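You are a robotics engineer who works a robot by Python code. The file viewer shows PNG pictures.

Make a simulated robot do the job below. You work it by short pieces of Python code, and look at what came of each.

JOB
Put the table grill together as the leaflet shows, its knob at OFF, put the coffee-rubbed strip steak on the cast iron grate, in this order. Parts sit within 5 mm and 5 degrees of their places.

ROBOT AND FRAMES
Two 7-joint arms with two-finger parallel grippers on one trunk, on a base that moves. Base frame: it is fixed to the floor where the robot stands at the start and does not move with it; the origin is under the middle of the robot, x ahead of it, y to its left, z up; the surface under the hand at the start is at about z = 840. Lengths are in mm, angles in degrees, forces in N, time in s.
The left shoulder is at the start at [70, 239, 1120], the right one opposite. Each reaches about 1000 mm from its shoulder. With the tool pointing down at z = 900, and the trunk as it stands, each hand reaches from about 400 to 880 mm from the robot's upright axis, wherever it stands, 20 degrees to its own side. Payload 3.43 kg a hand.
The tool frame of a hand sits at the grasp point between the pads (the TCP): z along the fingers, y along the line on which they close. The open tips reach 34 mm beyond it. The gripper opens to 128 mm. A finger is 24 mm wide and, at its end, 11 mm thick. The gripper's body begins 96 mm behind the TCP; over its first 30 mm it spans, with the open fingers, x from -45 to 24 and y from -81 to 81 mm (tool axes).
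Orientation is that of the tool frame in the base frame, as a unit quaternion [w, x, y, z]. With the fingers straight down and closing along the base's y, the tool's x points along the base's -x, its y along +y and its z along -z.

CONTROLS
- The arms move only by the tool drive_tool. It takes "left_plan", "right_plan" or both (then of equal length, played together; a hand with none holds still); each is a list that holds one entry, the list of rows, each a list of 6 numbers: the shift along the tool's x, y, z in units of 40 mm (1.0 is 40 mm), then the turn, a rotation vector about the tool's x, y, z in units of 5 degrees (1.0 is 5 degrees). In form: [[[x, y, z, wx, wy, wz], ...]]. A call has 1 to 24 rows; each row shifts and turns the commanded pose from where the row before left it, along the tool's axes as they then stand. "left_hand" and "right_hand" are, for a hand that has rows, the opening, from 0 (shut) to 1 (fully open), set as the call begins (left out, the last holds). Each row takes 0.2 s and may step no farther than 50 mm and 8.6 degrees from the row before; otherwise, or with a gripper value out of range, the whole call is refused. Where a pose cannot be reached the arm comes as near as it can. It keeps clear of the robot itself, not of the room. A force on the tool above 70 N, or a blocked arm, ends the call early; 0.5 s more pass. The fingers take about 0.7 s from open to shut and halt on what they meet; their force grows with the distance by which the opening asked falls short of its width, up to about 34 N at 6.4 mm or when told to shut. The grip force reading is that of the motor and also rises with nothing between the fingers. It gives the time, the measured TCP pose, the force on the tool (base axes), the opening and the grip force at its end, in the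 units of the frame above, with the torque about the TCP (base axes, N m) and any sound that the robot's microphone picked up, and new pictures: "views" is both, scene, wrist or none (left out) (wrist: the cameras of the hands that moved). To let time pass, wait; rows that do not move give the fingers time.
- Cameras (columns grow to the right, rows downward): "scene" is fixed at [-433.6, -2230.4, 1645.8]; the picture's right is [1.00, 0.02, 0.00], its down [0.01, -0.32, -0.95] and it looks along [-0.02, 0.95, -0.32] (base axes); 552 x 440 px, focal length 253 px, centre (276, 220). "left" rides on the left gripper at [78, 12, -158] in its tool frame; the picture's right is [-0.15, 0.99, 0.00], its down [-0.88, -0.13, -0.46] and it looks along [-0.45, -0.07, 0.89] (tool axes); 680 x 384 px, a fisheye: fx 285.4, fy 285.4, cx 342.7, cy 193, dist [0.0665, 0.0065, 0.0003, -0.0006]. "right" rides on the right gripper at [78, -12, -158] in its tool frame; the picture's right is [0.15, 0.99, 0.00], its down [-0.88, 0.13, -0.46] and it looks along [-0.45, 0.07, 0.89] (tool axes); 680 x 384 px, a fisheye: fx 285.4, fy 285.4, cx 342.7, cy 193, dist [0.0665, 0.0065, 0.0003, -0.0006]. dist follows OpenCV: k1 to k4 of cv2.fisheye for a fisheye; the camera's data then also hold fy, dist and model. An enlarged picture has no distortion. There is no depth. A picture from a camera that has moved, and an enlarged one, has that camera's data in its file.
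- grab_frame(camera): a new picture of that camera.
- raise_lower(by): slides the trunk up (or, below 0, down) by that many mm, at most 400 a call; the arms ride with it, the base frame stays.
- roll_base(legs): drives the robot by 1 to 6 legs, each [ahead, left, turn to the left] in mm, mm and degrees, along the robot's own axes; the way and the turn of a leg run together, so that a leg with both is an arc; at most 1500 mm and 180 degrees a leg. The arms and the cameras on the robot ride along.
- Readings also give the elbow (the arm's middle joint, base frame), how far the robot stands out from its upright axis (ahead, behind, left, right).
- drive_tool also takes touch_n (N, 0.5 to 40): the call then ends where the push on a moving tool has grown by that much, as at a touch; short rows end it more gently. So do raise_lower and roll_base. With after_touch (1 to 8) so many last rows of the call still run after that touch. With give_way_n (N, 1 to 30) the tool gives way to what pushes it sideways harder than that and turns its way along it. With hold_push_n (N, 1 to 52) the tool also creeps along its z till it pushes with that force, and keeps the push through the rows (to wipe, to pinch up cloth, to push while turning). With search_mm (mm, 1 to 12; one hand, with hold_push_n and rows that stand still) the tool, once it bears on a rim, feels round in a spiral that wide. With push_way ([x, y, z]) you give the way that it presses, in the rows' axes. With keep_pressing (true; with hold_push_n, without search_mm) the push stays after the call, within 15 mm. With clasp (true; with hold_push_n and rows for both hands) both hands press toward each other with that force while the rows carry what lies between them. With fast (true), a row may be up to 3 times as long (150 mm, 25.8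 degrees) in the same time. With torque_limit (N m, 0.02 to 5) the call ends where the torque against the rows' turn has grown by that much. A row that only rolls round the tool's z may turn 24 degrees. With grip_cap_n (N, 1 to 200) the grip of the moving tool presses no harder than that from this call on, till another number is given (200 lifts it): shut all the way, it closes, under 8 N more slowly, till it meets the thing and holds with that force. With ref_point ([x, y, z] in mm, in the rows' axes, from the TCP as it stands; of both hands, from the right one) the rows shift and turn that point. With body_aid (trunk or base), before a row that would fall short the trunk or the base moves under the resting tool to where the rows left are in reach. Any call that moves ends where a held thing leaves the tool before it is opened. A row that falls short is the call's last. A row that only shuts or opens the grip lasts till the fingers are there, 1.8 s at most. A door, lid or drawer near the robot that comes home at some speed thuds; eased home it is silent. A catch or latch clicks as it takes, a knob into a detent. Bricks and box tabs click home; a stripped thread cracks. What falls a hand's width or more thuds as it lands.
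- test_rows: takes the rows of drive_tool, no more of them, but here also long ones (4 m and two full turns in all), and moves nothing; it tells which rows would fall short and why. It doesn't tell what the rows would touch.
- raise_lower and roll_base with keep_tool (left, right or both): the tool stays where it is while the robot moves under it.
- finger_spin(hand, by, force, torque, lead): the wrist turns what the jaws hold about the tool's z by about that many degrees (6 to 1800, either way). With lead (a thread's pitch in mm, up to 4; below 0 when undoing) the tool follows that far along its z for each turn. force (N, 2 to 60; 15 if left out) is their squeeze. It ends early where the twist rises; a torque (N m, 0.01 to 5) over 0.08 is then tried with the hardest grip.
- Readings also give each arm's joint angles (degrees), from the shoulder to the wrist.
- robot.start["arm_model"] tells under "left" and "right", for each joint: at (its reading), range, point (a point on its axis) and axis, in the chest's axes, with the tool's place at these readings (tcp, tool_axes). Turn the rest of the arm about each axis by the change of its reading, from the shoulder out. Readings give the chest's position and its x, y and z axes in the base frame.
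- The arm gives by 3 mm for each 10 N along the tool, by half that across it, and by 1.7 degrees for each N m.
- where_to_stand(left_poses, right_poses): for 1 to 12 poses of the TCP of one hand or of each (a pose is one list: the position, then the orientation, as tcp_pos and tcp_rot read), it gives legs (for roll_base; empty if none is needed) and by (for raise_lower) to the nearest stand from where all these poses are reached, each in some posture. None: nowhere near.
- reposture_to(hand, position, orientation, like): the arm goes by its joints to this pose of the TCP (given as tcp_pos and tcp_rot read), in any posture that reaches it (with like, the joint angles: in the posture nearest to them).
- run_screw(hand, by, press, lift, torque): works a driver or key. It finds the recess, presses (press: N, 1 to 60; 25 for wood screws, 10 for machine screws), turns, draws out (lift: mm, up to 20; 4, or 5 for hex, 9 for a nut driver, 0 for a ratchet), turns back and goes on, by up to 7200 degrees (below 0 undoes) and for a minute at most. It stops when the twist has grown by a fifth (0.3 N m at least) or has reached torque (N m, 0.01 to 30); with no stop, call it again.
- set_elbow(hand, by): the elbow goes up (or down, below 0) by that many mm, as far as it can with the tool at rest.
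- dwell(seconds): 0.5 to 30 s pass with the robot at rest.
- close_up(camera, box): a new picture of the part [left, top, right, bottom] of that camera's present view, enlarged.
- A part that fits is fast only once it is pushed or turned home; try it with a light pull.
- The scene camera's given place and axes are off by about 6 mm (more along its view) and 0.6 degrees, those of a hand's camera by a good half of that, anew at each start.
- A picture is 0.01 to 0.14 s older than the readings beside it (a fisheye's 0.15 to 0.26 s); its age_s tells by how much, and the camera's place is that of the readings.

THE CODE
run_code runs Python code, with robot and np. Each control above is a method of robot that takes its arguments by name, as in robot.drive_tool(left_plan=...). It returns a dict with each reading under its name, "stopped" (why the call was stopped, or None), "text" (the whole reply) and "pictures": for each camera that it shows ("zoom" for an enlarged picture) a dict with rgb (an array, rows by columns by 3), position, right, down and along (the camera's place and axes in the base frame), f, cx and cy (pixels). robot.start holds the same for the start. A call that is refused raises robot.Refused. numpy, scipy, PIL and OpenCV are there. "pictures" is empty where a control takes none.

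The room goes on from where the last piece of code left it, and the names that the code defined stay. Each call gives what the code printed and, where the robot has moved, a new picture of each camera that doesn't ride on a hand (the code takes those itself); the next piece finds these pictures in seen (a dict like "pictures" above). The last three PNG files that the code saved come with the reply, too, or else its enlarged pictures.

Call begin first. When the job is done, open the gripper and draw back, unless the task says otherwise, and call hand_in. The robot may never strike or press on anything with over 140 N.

Request:
begin()

```text
The code runs in /workdir/runs/start0.
time: 0.0
left_tcp_pos: [628.7, 193.3, 1165.6]
left_tcp_rot: [-0.001, 0.0, 1.0, 0.0]
left_wrist_force: [-0.2, -0.6, 0.2]
left_wrist_torque: [-0.02, -0.01, -0.03]
left_opening: 128.1
left_grip_force: 0.1
left_joint angles: [109.2, 30.2, -75.9, 81.4, -75.9, 115.2, -123.5]
left_elbow: [431.3, 424.9, 1252.0]
right_tcp_pos: [480.4, -204.6, 1164.9]
right_tcp_rot: [0.0, 0.0, 1.0, 0.0]
right_wrist_force: [0.0, 0.9, 0.6]
right_wrist_torque: [-0.01, -0.01, -0.02]
right_opening: 128.1
right_grip_force: 0.1
right_joint angles: [109.4, 40.2, -68.2, 110.5, -61.9, 115.1, -100.4]
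right_elbow: [394.5, -494.5, 1244.9]
trunk travel left (down, up): [-600.0, 340.0]
robot x, y, heading: [1.2, 2.7, -0.2]
stands out: [687.0, 299.0, 509.0, 572.0]
chest position: [5.9, -0.3, 1118.9]
chest axes: [[1.0, 0.0, -0.0043], [0.0, 1.0, 0.0002], [0.0043, -0.0002, 1.0]]
at 0 s; pictures: scene
```

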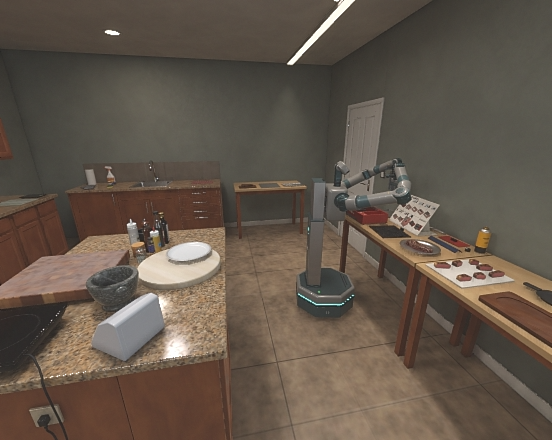

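```python
from PIL import Image
import os
print(robot.start.keys())
print(robot.start['arm_model'])
def save(p,name):
    Image.fromarray(np.asarray(p['rgb']).astype(np.uint8)).save(name)
def meta(p):
    return {k:(np.round(v,4).tolist() if isinstance(v,(np.ndarray,list,tuple)) else v) for k,v in p.items() if k!='rgb'}
l=robot.grab_frame(camera='left'); r=robot.grab_frame(camera='right')
print(l['text'])
save(l['pictures']['left'],'l.png'); save(r['pictures']['right'],'r.png')
print(meta(l['pictures']['left'])); print(meta(r['pictures']['right']))
z=robot.close_up(camera='scene',box=[330,170,552,347])
save(z['pictures']['zoom'],'z.png'); print(meta(z['pictures']['zoom']), z['pictures']['zoom']['rgb'].shape)
```

```text
dict_keys(['stopped', 'text', 'time', 'left_tcp_pos', 'left_tcp_rot', 'left_wrist_force', 'left_wrist_torque', 'left_opening', 'left_grip_force', 'left_joint angles', 'left_elbow', 'right_tcp_pos', 'right_tcp_rot', 'right_wrist_force', 'right_wrist_torque', 'right_opening', 'right_grip_force', 'right_joint angles', 'right_elbow', 'trunk travel left (down, up)', 'robot x, y, heading', 'stands out', 'chest position', 'chest axes', 'pictures', 'arm_model'])
{'left': {'at': [109.2, 30.16, -75.95, 81.4, -75.89, 115.22, -123.53], 'range': [[-66.0, 170.0], [-23.0, 147.0], [-147.0, 147.0], [2.0, 144.0], [-164.0, 164.0], [-115.0, 115.0], [-172.0, 172.0]], 'point': [[65.2, 163.5, 0.6], [65.2, 239.7, 0.6], [170.0, 304.2, 37.6], [426.8, 427.5, 136.6], [504.8, 366.6, 190.3], [618.4, 194.0, 288.8], [618.8, 194.0, 233.8]], 'axis': [[0.0, -1.0, 0.0002], [-0.3329, 0.0002, 0.943], [-0.8153, -0.5024, -0.2878], [0.438, -0.2101, -0.8741], [-0.4963, 0.7541, -0.43], [0.8337, 0.5522, 0.0061], [-0.0075, 0.0002, 1.0]], 'slides': [False, False, False, False, False, False, False],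 'tcp': [620.1, 193.9, 52.8], 'tool_axes': [[-1.0, 0.0002, -0.0075], [0.0002, 1.0, -0.0002], [0.0075, -0.0002, -1.0]]}, 'right': {'at': [109.36, 40.15, -68.25, 110.49, -61.89, 115.1, -100.37], 'range': [[-66.0, 170.0], [-23.0, 147.0], [-147.0, 147.0], [2.0, 144.0], [-164.0, 164.0], [-115.0, 115.0], [-172.0, 172.0]], 'point': [[65.2, -163.1, 0.7], [65.2, -239.2, 0.7], [157.7, -322.1, 33.7], [388.0, -492.3, 128.6], [432.2, -407.9, 188.5], [468.8, -204.0, 285.9], [469.2, -204.0, 230.9]], 'axis': [[0.0, -1.0, 0.0002], [0.3356, -0.0002, -0.942], [0.72, -0.6448, 0.2566], [-0.5368, -0.2831, 0.7948], [0.1599, 0.8908, 0.4253], [-0.9836, 0.18, -0.0073], [0.0074, -0.0002, -1.0]], 'slides': [False, False, False, False, False, False, False], 'tcp': [470.6, -204.1, 49.9], 'tool_axes': [[-1.0, 0.0, -0.0074], [0.0, 1.0, -0.0002], [0.0074, -0.0002, -1.0]]}}
taken
{'position': [552.4, 205.1, 1324.0], 'right': [0.1482, 0.989, 0.0001], 'down': [0.8804, -0.1319, 0.4555], 'along': [0.4505, -0.0673, -0.8902], 'f': 285.4, 'cx': 342.7, 'cy': 193.0, 'fy': 285.4, 'dist': [0.0665, 0.0065, 0.0003, -0.0006], 'model': 'fisheye', 'age_s': 0.2}
{'position': [405.4, -217.0, 1323.8], 'right': [-0.1479, 0.989, 0.0002], 'down': [0.8805, 0.1315, 0.4556], 'along': [0.4506, 0.0675, -0.8902], 'f': 285.4, 'cx': 342.7, 'cy': 193.0, 'fy': 285.4, 'dist': [0.0665, 0.0065, 0.0003, -0.0006], 'model': 'fisheye', 'age_s': 0.213}
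{'position': [-433.6, -2230.4, 1645.8], 'right': [0.9998, 0.0202, 0.0], 'down': [0.0064, -0.3168, -0.9485], 'along': [-0.0191, 0.9483, -0.3169], 'f': 628.2, 'cx': -134.1, 'cy': 124.3, 'age_s': 0.025} (440, 552, 3)
at 0 s; pictures: l.png, r.png, z.png
```

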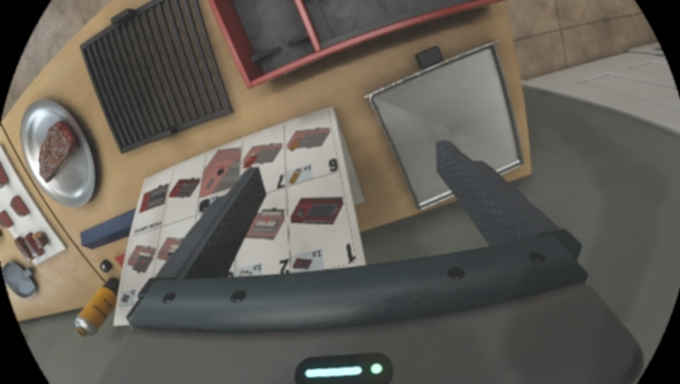

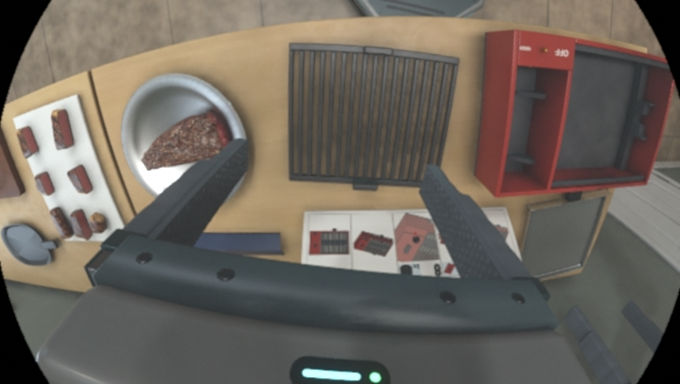

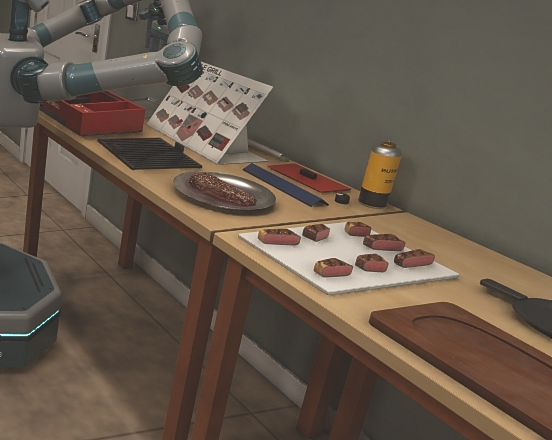

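```python
lib = r'''
import numpy as np, cv2
from PIL import Image, ImageDraw
from scipy.spatial.transform import Rotation as Rot
ST={}
def upd(r):
    for k,v in r.items():
        if k not in ('pictures',): ST[k]=v
    return r
def q2R(q): return Rot.from_quat([q[1],q[2],q[3],q[0]]).as_matrix()
def R2q(R):
    q=Rot.from_matrix(R).as_quat(); return [float(q[3]),float(q[0]),float(q[1]),float(q[2])]
def pose(h): return np.array(ST[h+'_tcp_pos'],float), q2R(ST[h+'_tcp_rot'])
RD=np.array([[-1,0,0],[0,1,0],[0,0,-1.]])
def Rx(a): return Rot.from_euler('x',a,degrees=True).as_matrix()
def Ry(a): return Rot.from_euler('y',a,degrees=True).as_matrix()
def Rz(a): return Rot.from_euler('z',a,degrees=True).as_matrix()
def rows_between(p0,R0,p1,R1,step=40,astep=7,n=None):
    p0=np.array(p0,float);p1=np.array(p1,float)
    rv=Rot.from_matrix(R0.T@R1).as_rotvec()
    ang=np.degrees(np.linalg.norm(rv))
    if n is None: n=int(max(1,np.ceil(np.linalg.norm(p1-p0)/step),np.ceil(ang/astep)))
    rows=[];R=R0.copy()
    dR=Rot.from_rotvec(rv/n).as_matrix()
    for i in range(n):
        d=R.T@((p1-p0)/n)
        rows.append([float(x) for x in list(d/40)+list(np.degrees(rv/n)/5)])
        R=R@dR
    return rows
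def brief(r,h=None):
    for hh in ([h] if h else ['left','right']):
        p,R=pose(hh)
        print(hh,'p',np.round(p,1),'z',np.round(R[:,2],3),'y',np.round(R[:,1],3),'F',ST[hh+'_wrist_force'],'T',ST[hh+'_wrist_torque'],'op',ST[hh+'_opening'],'gf',ST[hh+'_grip_force'])
    if r is not None:
        if r.get('stopped'): print('  STOPPED:',r['stopped'])
        for line in r['text'].split('\n'):
            k=line.split(':')[0]
            if not (k.startswith('left_') or k.startswith('right_') or k in ('time','trunk travel left (down, up)','robot x, y, heading','stands out','chest position','chest axes')):
                if line.strip(): print('  >>',line)
def drive(h,rows,op=None,quiet=False,**kw):
    r=None
    for i in range(0,len(rows),24):
        a={h+'_plan':[rows[i:i+24]]}
        if op is not None: a[h+'_hand']=float(op)
        a.update(kw)
        r=upd(robot.drive_tool(**a))
        if r['stopped']: break
    if not quiet or r['stopped']: brief(r,h)
    return r
def move(h,p=None,R=None,op=None,step=40,astep=7,quiet=False,**kw):
    p0,R0=pose(h)
    if p is None: p=p0
    if R is None: R=R0
    return drive(h,rows_between(p0,R0,p,R,step,astep),op=op,quiet=quiet,**kw)
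def path(h,wps,op=None,step=40,astep=7,quiet=False,**kw):
    p0,R0=pose(h); rows=[]
    for p,R in wps:
        if p is None: p=p0
        if R is None: R=R0
        rows+=rows_between(p0,R0,p,R,step,astep); p0,R0=np.array(p,float),R
    return drive(h,rows,op=op,quiet=quiet,**kw)
def rel(h,d,**kw):
    p,R=pose(h); return move(h,p+np.array(d,float),R,**kw)
def test(h,wps,start=None):
    p0,R0=pose(h); rows=[]
    for p,R in wps:
        rows+=rows_between(p0,R0,p,R,150,30); p0,R0=np.array(p,float),R
    r=robot.test_rows(**{h+'_plan':[rows]}); print(len(rows),'rows:',r['text']); return r
def grip(h,mm,n=4,**kw):
    return drive(h,[[0,0,0,0,0,0]]*n,op=max(0,min(1,mm/128.)),**kw)
def save(p,name,flip=False,scale=1):
    im=Image.fromarray(np.asarray(p['rgb']).astype(np.uint8))
    if flip: im=im.rotate(180)
    if scale!=1: im=im.resize((int(im.width*scale),int(im.height*scale)),Image.LANCZOS)
    im.save(name)
def meta(p):
    return {k:(np.round(v,4).tolist() if isinstance(v,(np.ndarray,list,tuple)) else v) for k,v in p.items() if k!='rgb'}
def grab(c): return robot.grab_frame(camera=c)['pictures'][c]
def zoom(c,box): return robot.close_up(camera=c,box=[int(b) for b in box])['pictures']['zoom']
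def camR(p): return np.array([p['right'],p['down'],p['along']],float).T
def proj(p,X):
    X=np.asarray(X,float); c=(X-np.array(p['position']))@camR(p)
    fy=p.get('fy',p['f'])
    if p.get('model')=='fisheye':
        rr=np.hypot(c[...,0],c[...,1]); th=np.arctan2(rr,c[...,2]); k=p['dist']
        td=th*(1+k[0]*th**2+k[1]*th**4+k[2]*th**6+k[3]*th**8)
        s=td/np.maximum(rr,1e-9)
        return np.stack([p['cx']+p['f']*s*c[...,0],p['cy']+fy*s*c[...,1]],-1)
    return np.stack([p['cx']+p['f']*c[...,0]/c[...,2],p['cy']+fy*c[...,1]/c[...,2]],-1)
def ray(p,u,v):
    fy=p.get('fy',p['f']); x=(u-p['cx'])/p['f']; y=(v-p['cy'])/fy
    if p.get('model')=='fisheye':
        td=np.hypot(x,y); th=td; k=p['dist']
        for i in range(30): th=td/(1+k[0]*th**2+k[1]*th**4+k[2]*th**6+k[3]*th**8)
        s=np.sin(th)/max(td,1e-9); c=np.array([x*s,y*s,np.cos(th)])
    else:
        c=np.array([x,y,1.]); c/=np.linalg.norm(c)
    return np.array(p['position'],float), camR(p)@c
def atz(p,u,v,z):
    o,d=ray(p,u,v); return o+d*(z-o[2])/d[2]
def tri(obs):
    A=np.zeros((3,3));b=np.zeros(3);rs=[]
    for p,u,v in obs:
        o,d=ray(p,u,v);M=np.eye(3)-np.outer(d,d);A+=M;b+=M@o;rs.append((o,M))
    X=np.linalg.solve(A,b); return X,[round(float(np.linalg.norm(M@(X-o))),2) for o,M in rs]
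def ortho(p,x0,x1,y0,y1,z,s=2,name=None,grid=50):
    # up = +x, left = +y
    xs=np.arange(x1,x0,-1/s); ys=np.arange(y1,y0,-1/s)
    Y,X=np.meshgrid(ys,xs); uv=proj(p,np.stack([X,Y,np.full_like(X,z)],-1)).astype(np.float32)
    im=cv2.remap(np.asarray(p['rgb']).astype(np.uint8),uv[...,0],uv[...,1],cv2.INTER_CUBIC)
    im=Image.fromarray(im); d=ImageDraw.Draw(im)
    if grid:
        for x in np.arange(np.ceil(x0/grid)*grid,x1,grid):
            v=(x1-x)*s; d.text((2,v-5),str(int(x)),fill=(0,255,255))
            for y in np.arange(np.ceil(y0/grid)*grid,y1,grid):
                u=(y1-y)*s; d.line([u-3,v,u+3,v],fill=(0,255,255)); d.line([u,v-3,u,v+3],fill=(0,255,255))
        for y in np.arange(np.ceil(y0/grid)*grid,y1,grid): d.text(((y1-y)*s-8,2),str(int(y)),fill=(0,255,255))
    if name: im.save(name)
    return im
def zoom_at(c,X,half=60,p=None):
    if p is None: p=grab(c)
    u,v=proj(p,X); H,W=p['rgb'].shape[:2]
    hw=half; hh=half*H/W
    u=min(max(u,hw),W-hw); v=min(max(v,hh),H-hh)
    return zoom(c,[u-hw,v-hh,u+hw,v+hh])
'''
open('lib.py','w').write(lib); exec(lib)
upd(robot.start)
L0=l['pictures']['left'];R0p=r['pictures']['right']
ortho(R0p,300,1000,-800,500,840,s=0.9,name='o1.png',grid=100)
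ortho(L0,300,1000,-600,700,840,s=0.9,name='o2.png',grid=100)
z=zoom('right',[460,10,680,210]);save(z,'z.png',flip=True,scale=1.5);print(z['rgb'].shape)
```

```text
(680, 680, 3)
at 0 s; pictures: o1.png, o2.png, z.png
```

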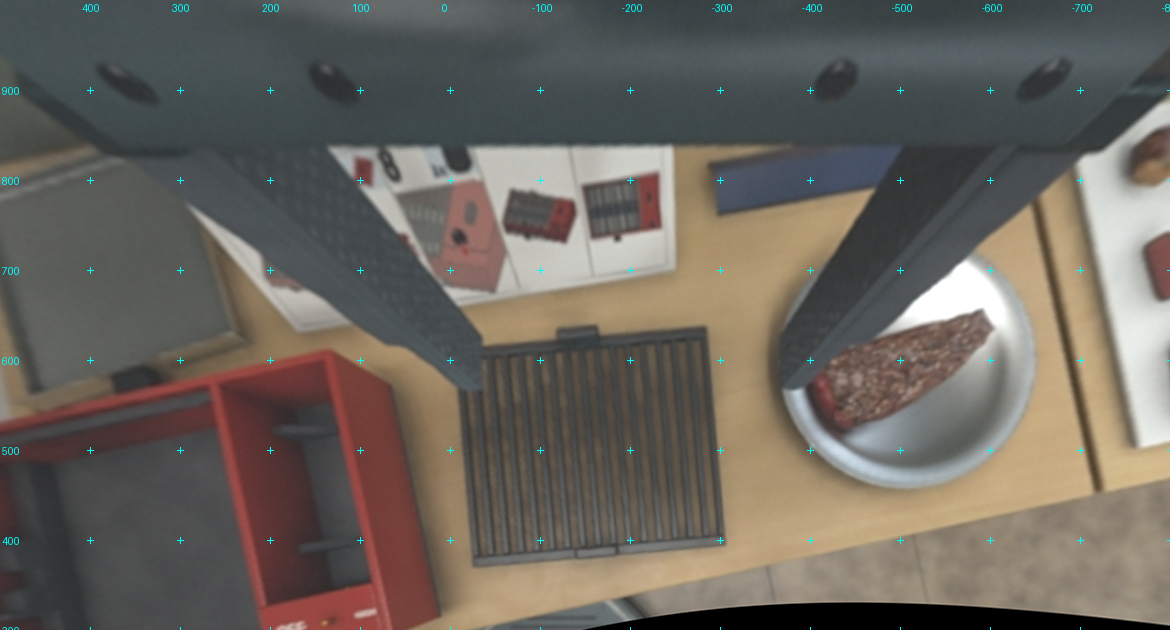

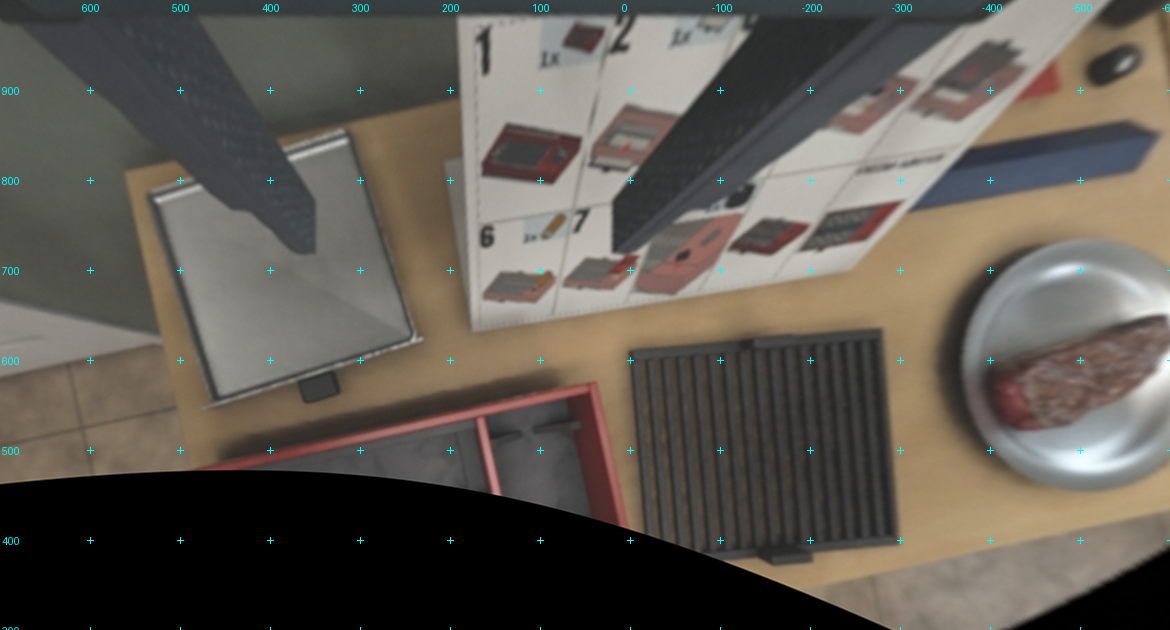

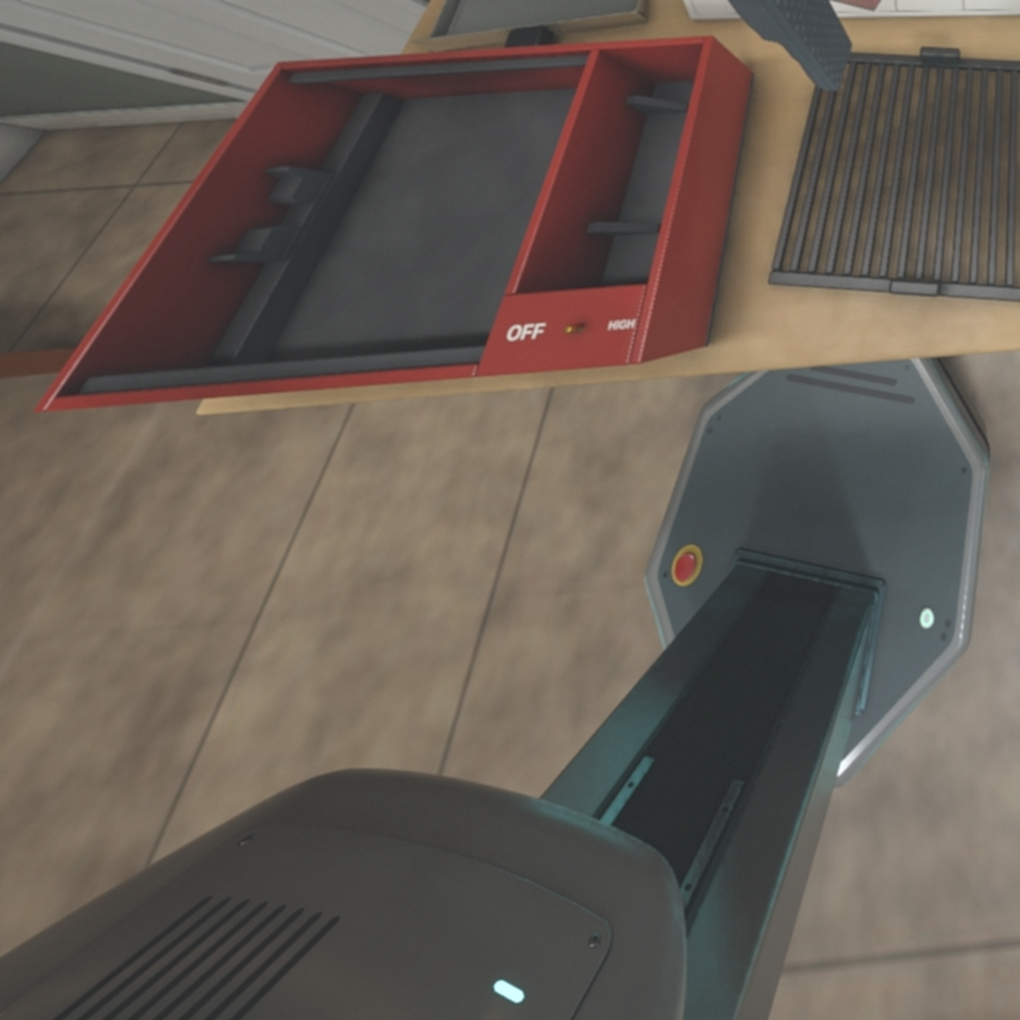

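```python
Rt=Ry(-50)@RD
print(Rt)
test('right',[([600,-70,1200],Rt)])
```

```text
[[-0.64278761  0.          0.76604444]
 [ 0.          1.          0.        ]
 [-0.76604444  0.         -0.64278761]]
2 rows: every row is in reach
at 0 s; pictures: scene
```

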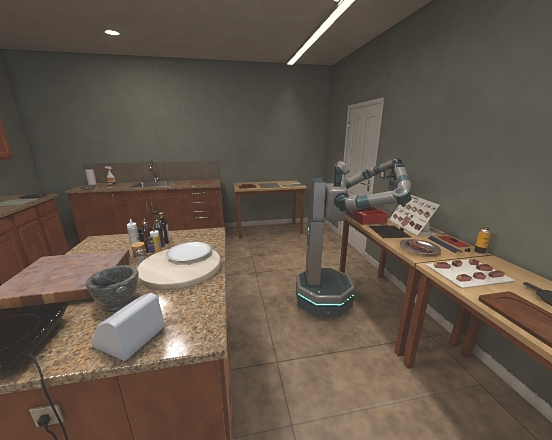

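```python
move('right',[600,-70,1200],Rt)
P=grab('right');save(P,'r.png',flip=True,scale=2)
```

```text
right p [ 598.7  -69.3 1200.1] z [ 0.764 -0.002 -0.645] y [0.004 1.    0.002] F [0.8, 0.3, -0.8] T [0.01, -0.03, 0.0] op 128.1 gf 0.1
  >> right joints allow a turn about the tool's z of: [270.0, -80.0]
at 3 s; pictures: scene, r.png
```

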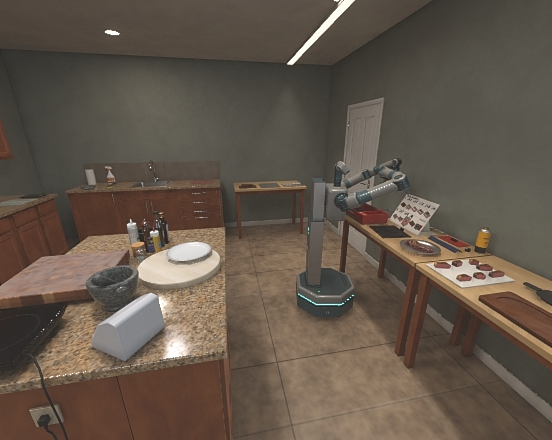

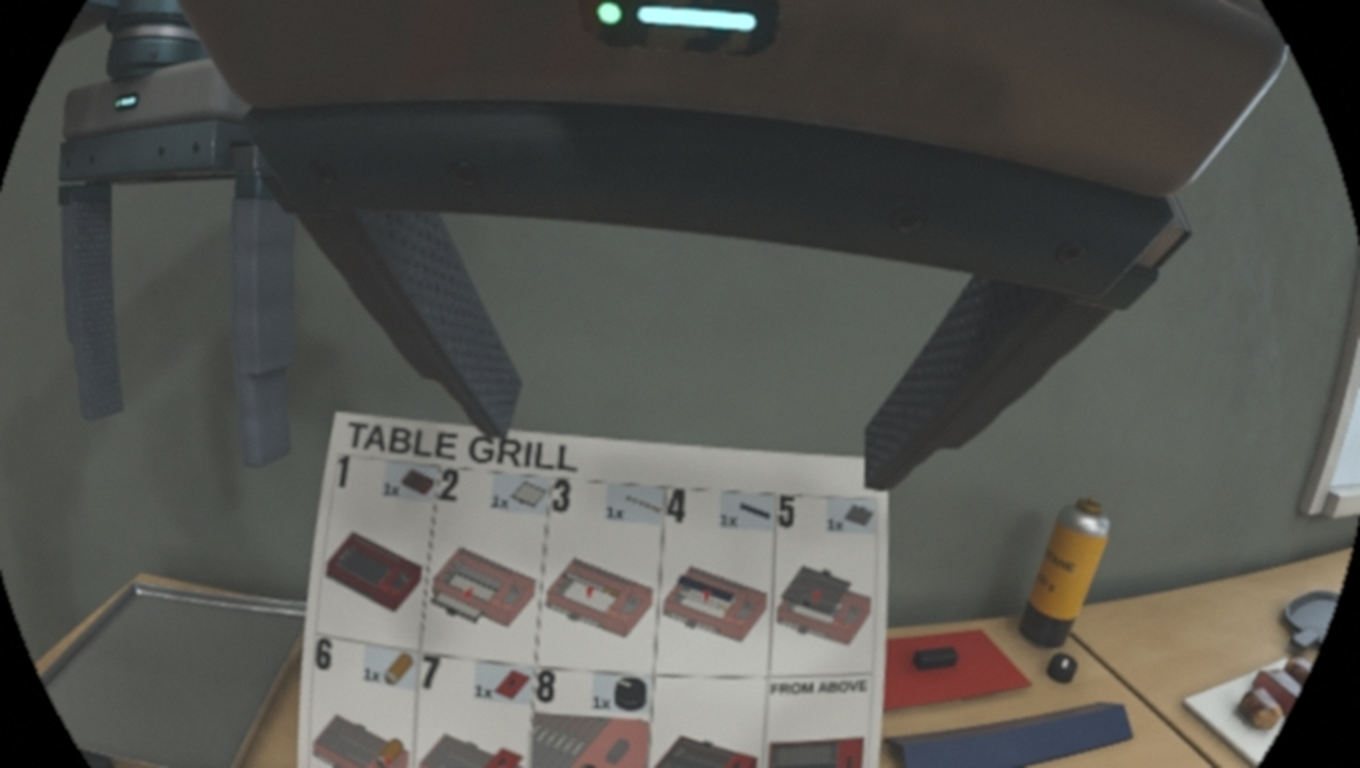

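```python
move('right',[590,-50,1120],Ry(-38)@RD)
P=grab('right');save(P,'r.png',flip=True,scale=2)
```

```text
right p [ 589.7  -49.9 1121. ] z [ 0.62  -0.006 -0.785] y [ 0.002  1.    -0.006] F [-0.1, 0.0, 0.1] T [-0.04, 0.01, 0.0] op 128.1 gf 0.0
  >> right joints allow a turn about the tool's z of: [260.0, -80.0]
at 4 s; pictures: scene, r.png
```

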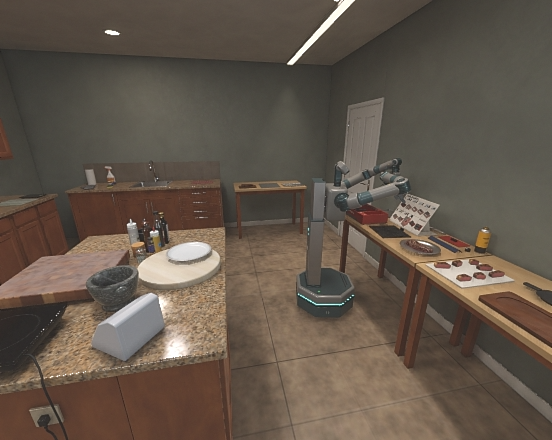

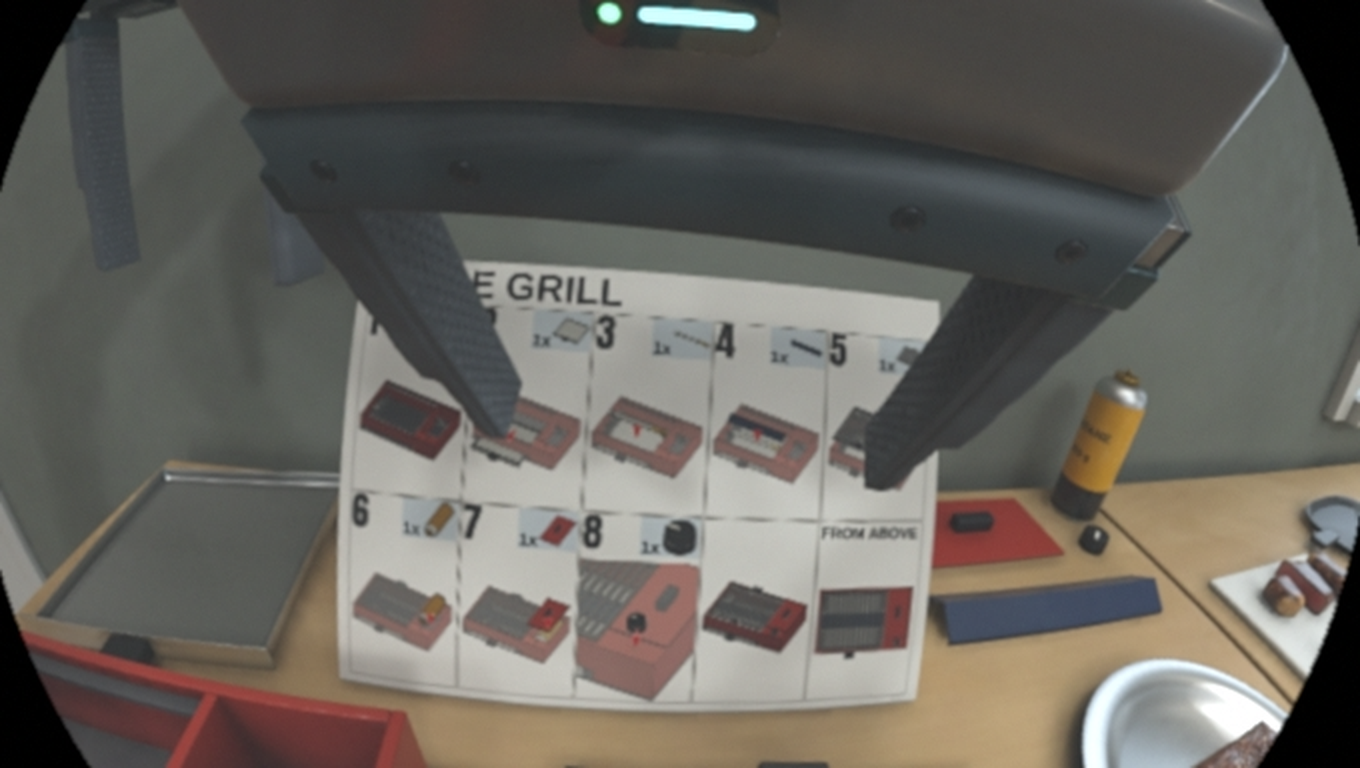

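```python
P1=P
def zf(c,cx2,cy2,half2,name,scale=1.5):
    # coordinates in flipped x2 picture
    u=680-cx2/2; v=384-cy2/2; h=half2/2
    z=zoom(c,[u-h,v-h,u+h,v+h]); save(z,name,flip=True,scale=scale); return z
zf('right',460,590,120,'a.png');zf('right',690,610,120,'b.png');zf('right',820,610,120,'c.png');
```

```text
at 4 s; pictures: a.png, b.png, c.png
```

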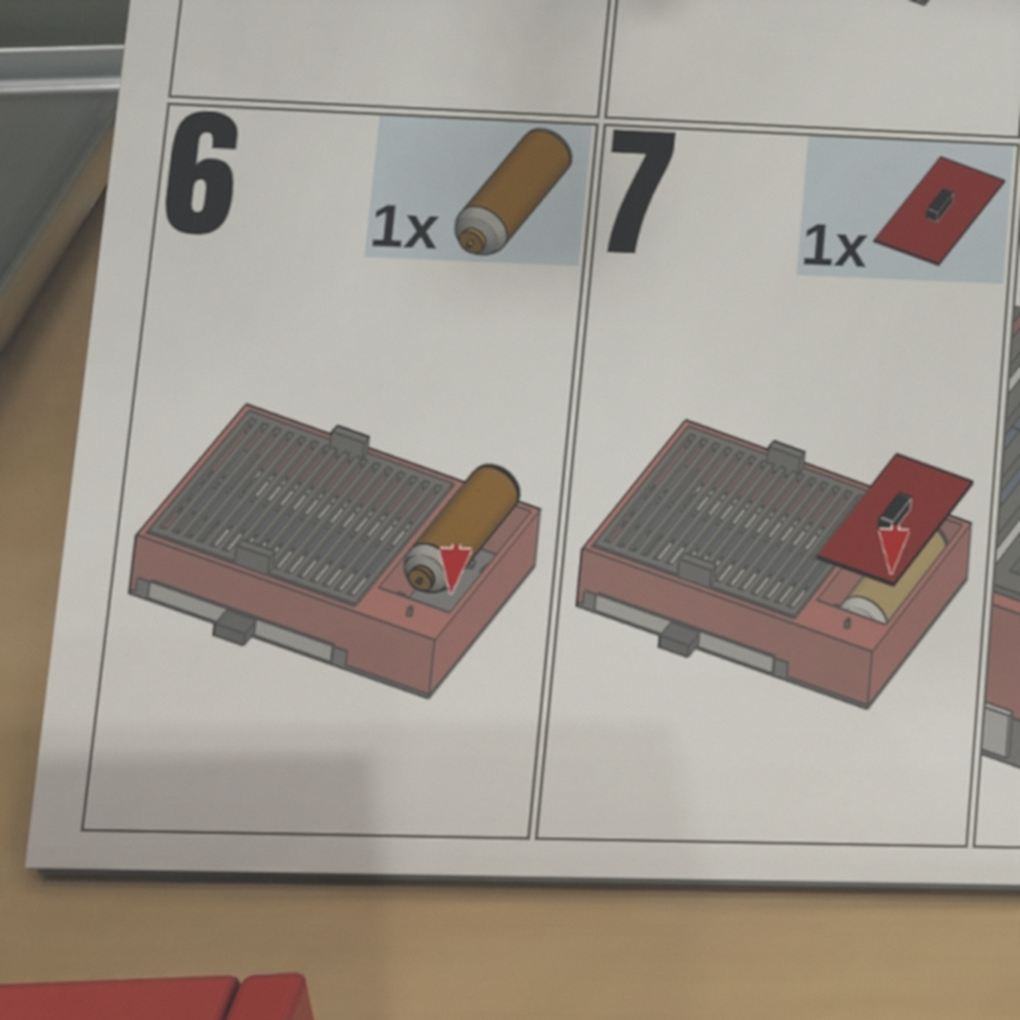

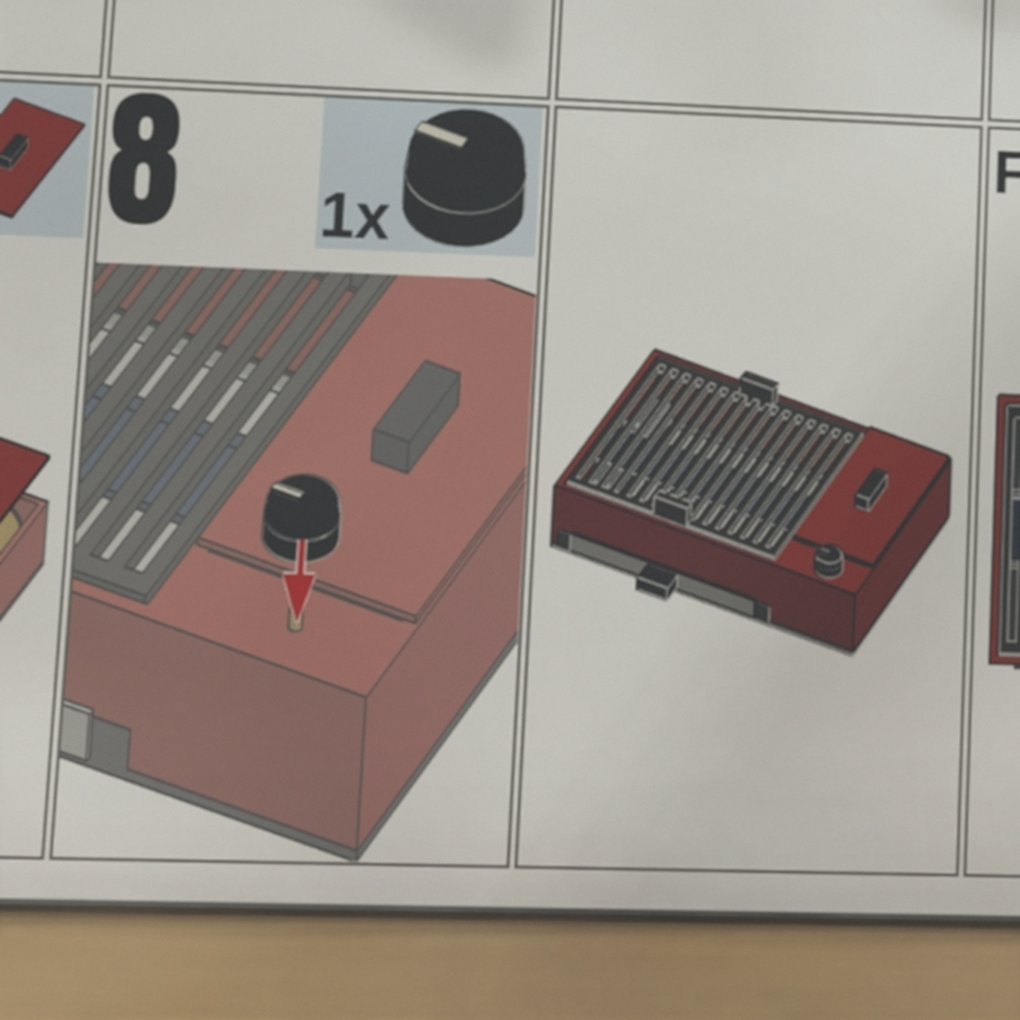

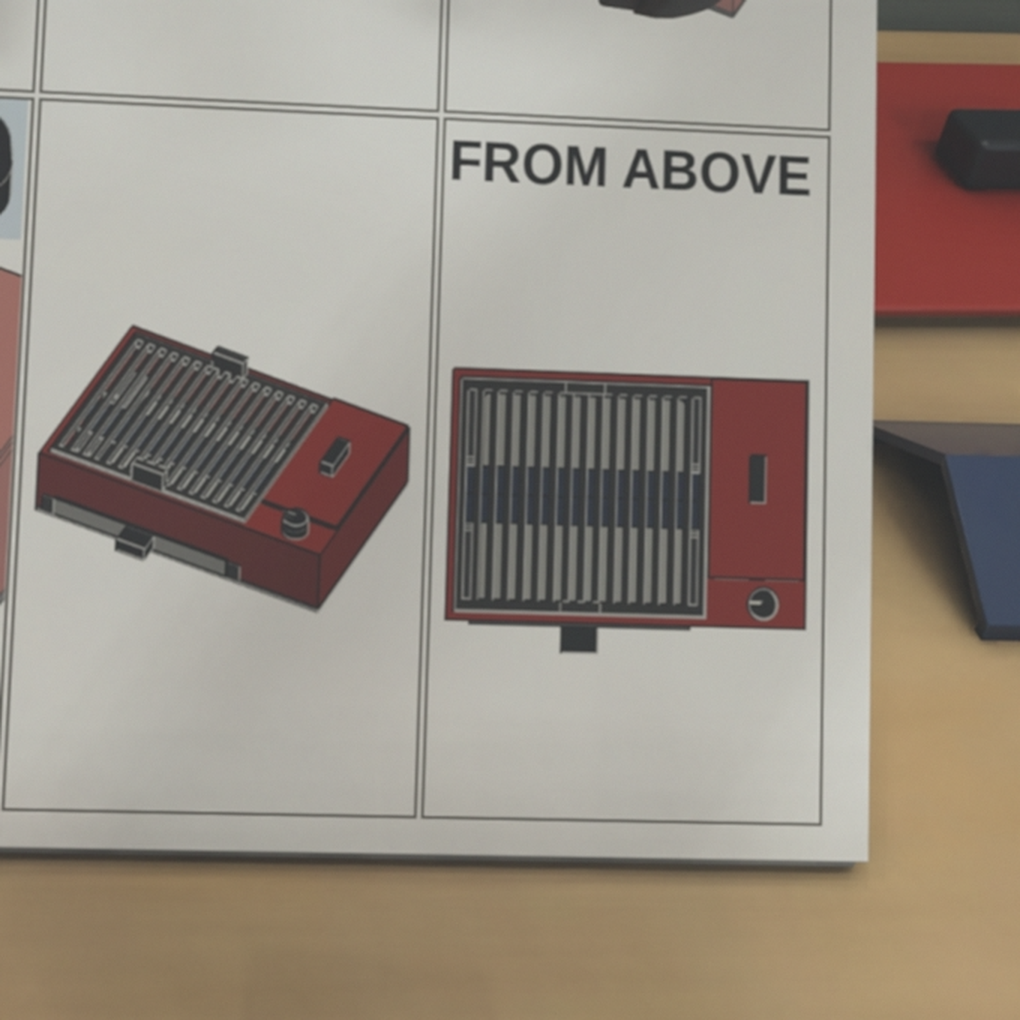

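```python
move('right',[620,-30,1150],Ry(-52)@RD)
P=grab('right');save(P,'r.png',flip=True,scale=2)
```

```text
right p [ 619.8  -30.2 1150. ] z [ 0.784  0.001 -0.621] y [-0.002  1.    -0.001] F [0.0, -0.4, -1.3] T [0.02, -0.01, -0.01] op 128.1 gf 0.1
  >> right joints allow a turn about the tool's z of: [270.0, -100.0]
at 5 s; pictures: scene, r.png
```

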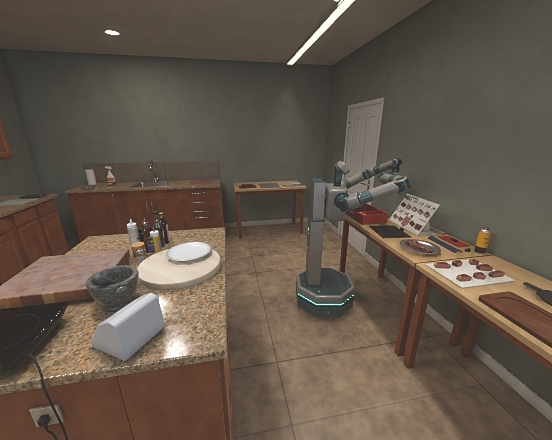

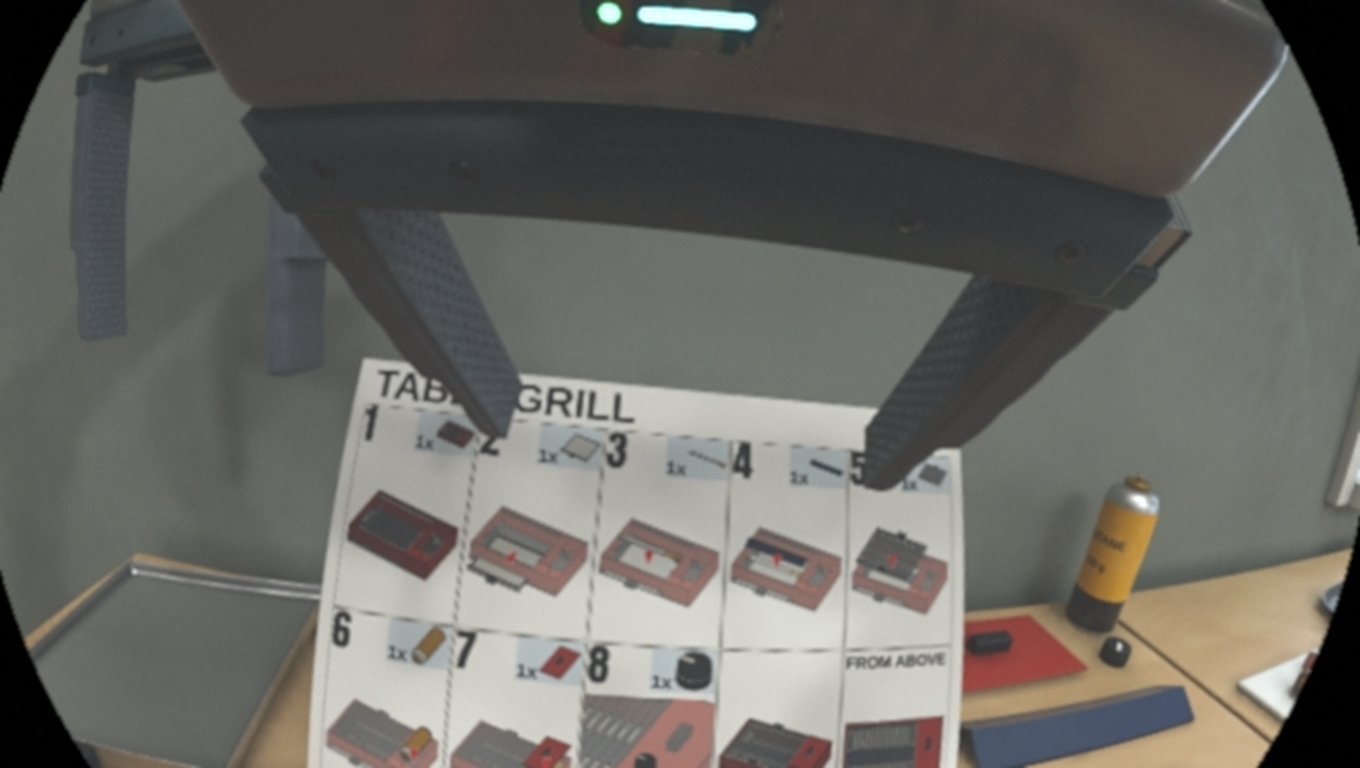

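```python
zf('right',470,520,130,'a.png');zf('right',660,530,100,'b.png');zf('right',840,540,125,'c.png');
```

```text
at 5 s; pictures: a.png, b.png, c.png
```

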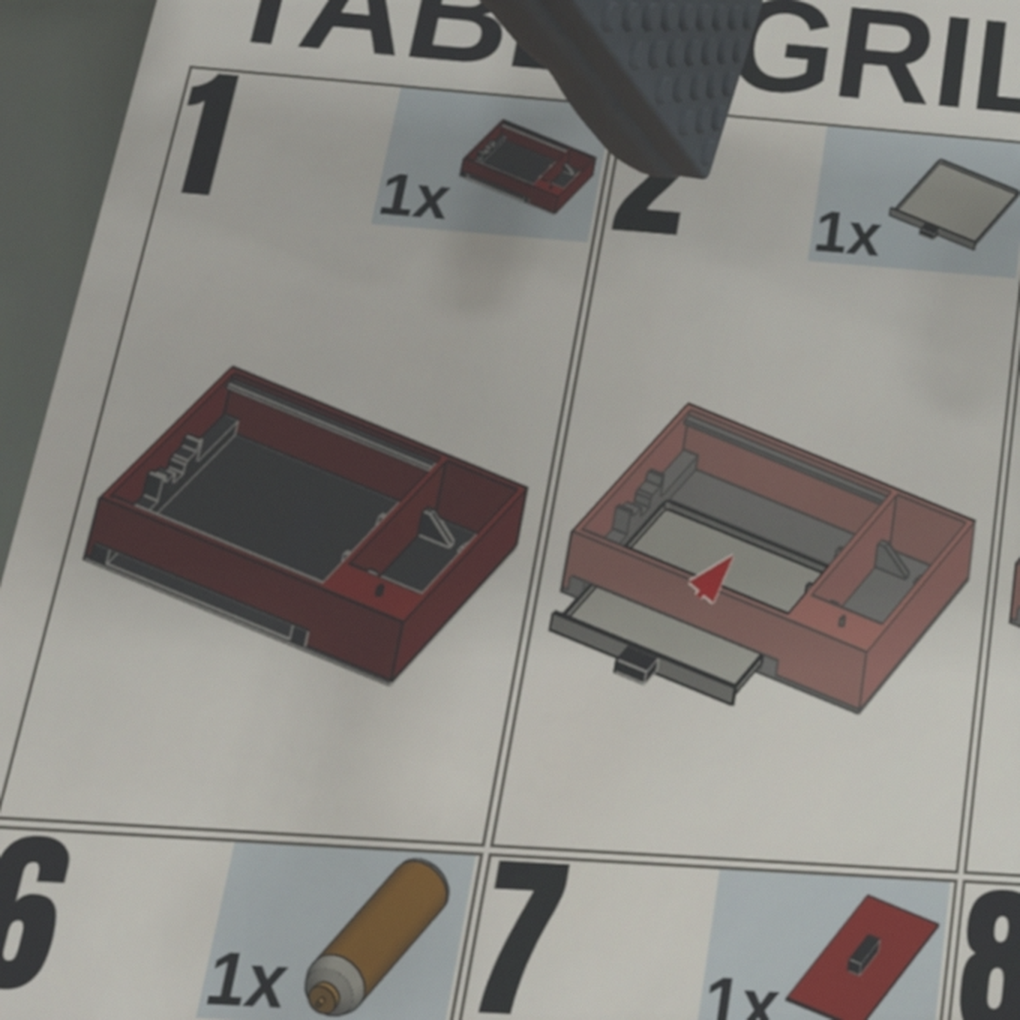

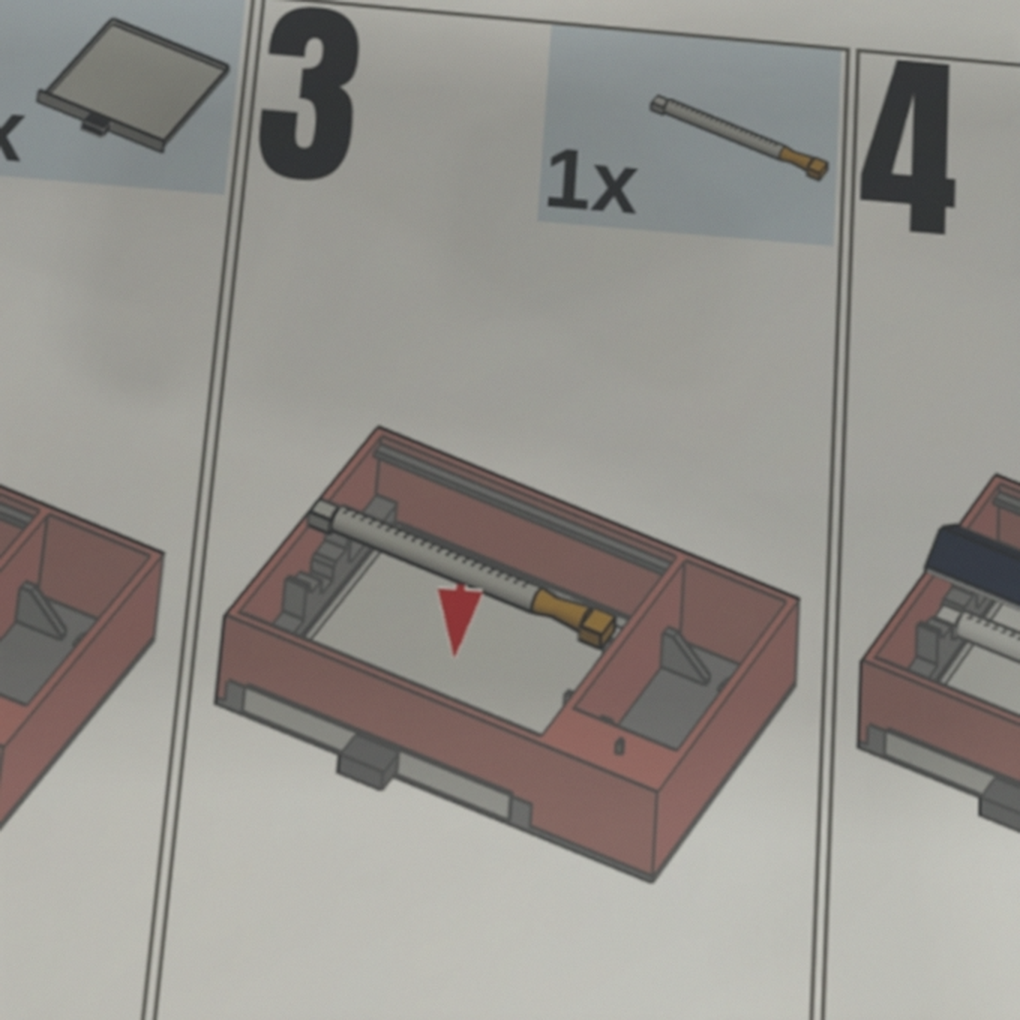

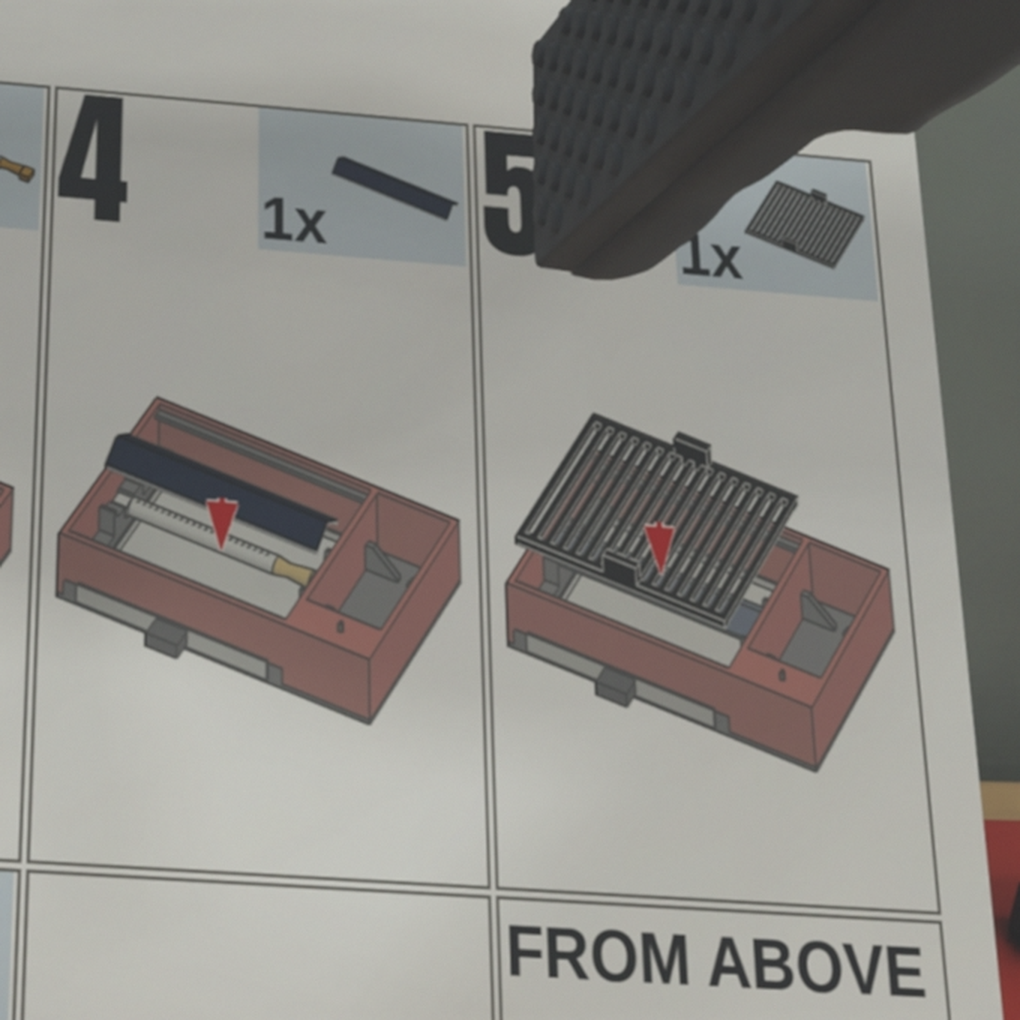

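```python
z=zoom('scene',[225,155,317,228]);save(z,'a.png',scale=2)
z=zoom('scene',[380,190,472,263]);save(z,'b.png',scale=2)
z=zoom('scene',[420,215,552,320]);save(z,'c.png',scale=2)
```

```text
at 5 s; pictures: a.png, b.png, c.png
```

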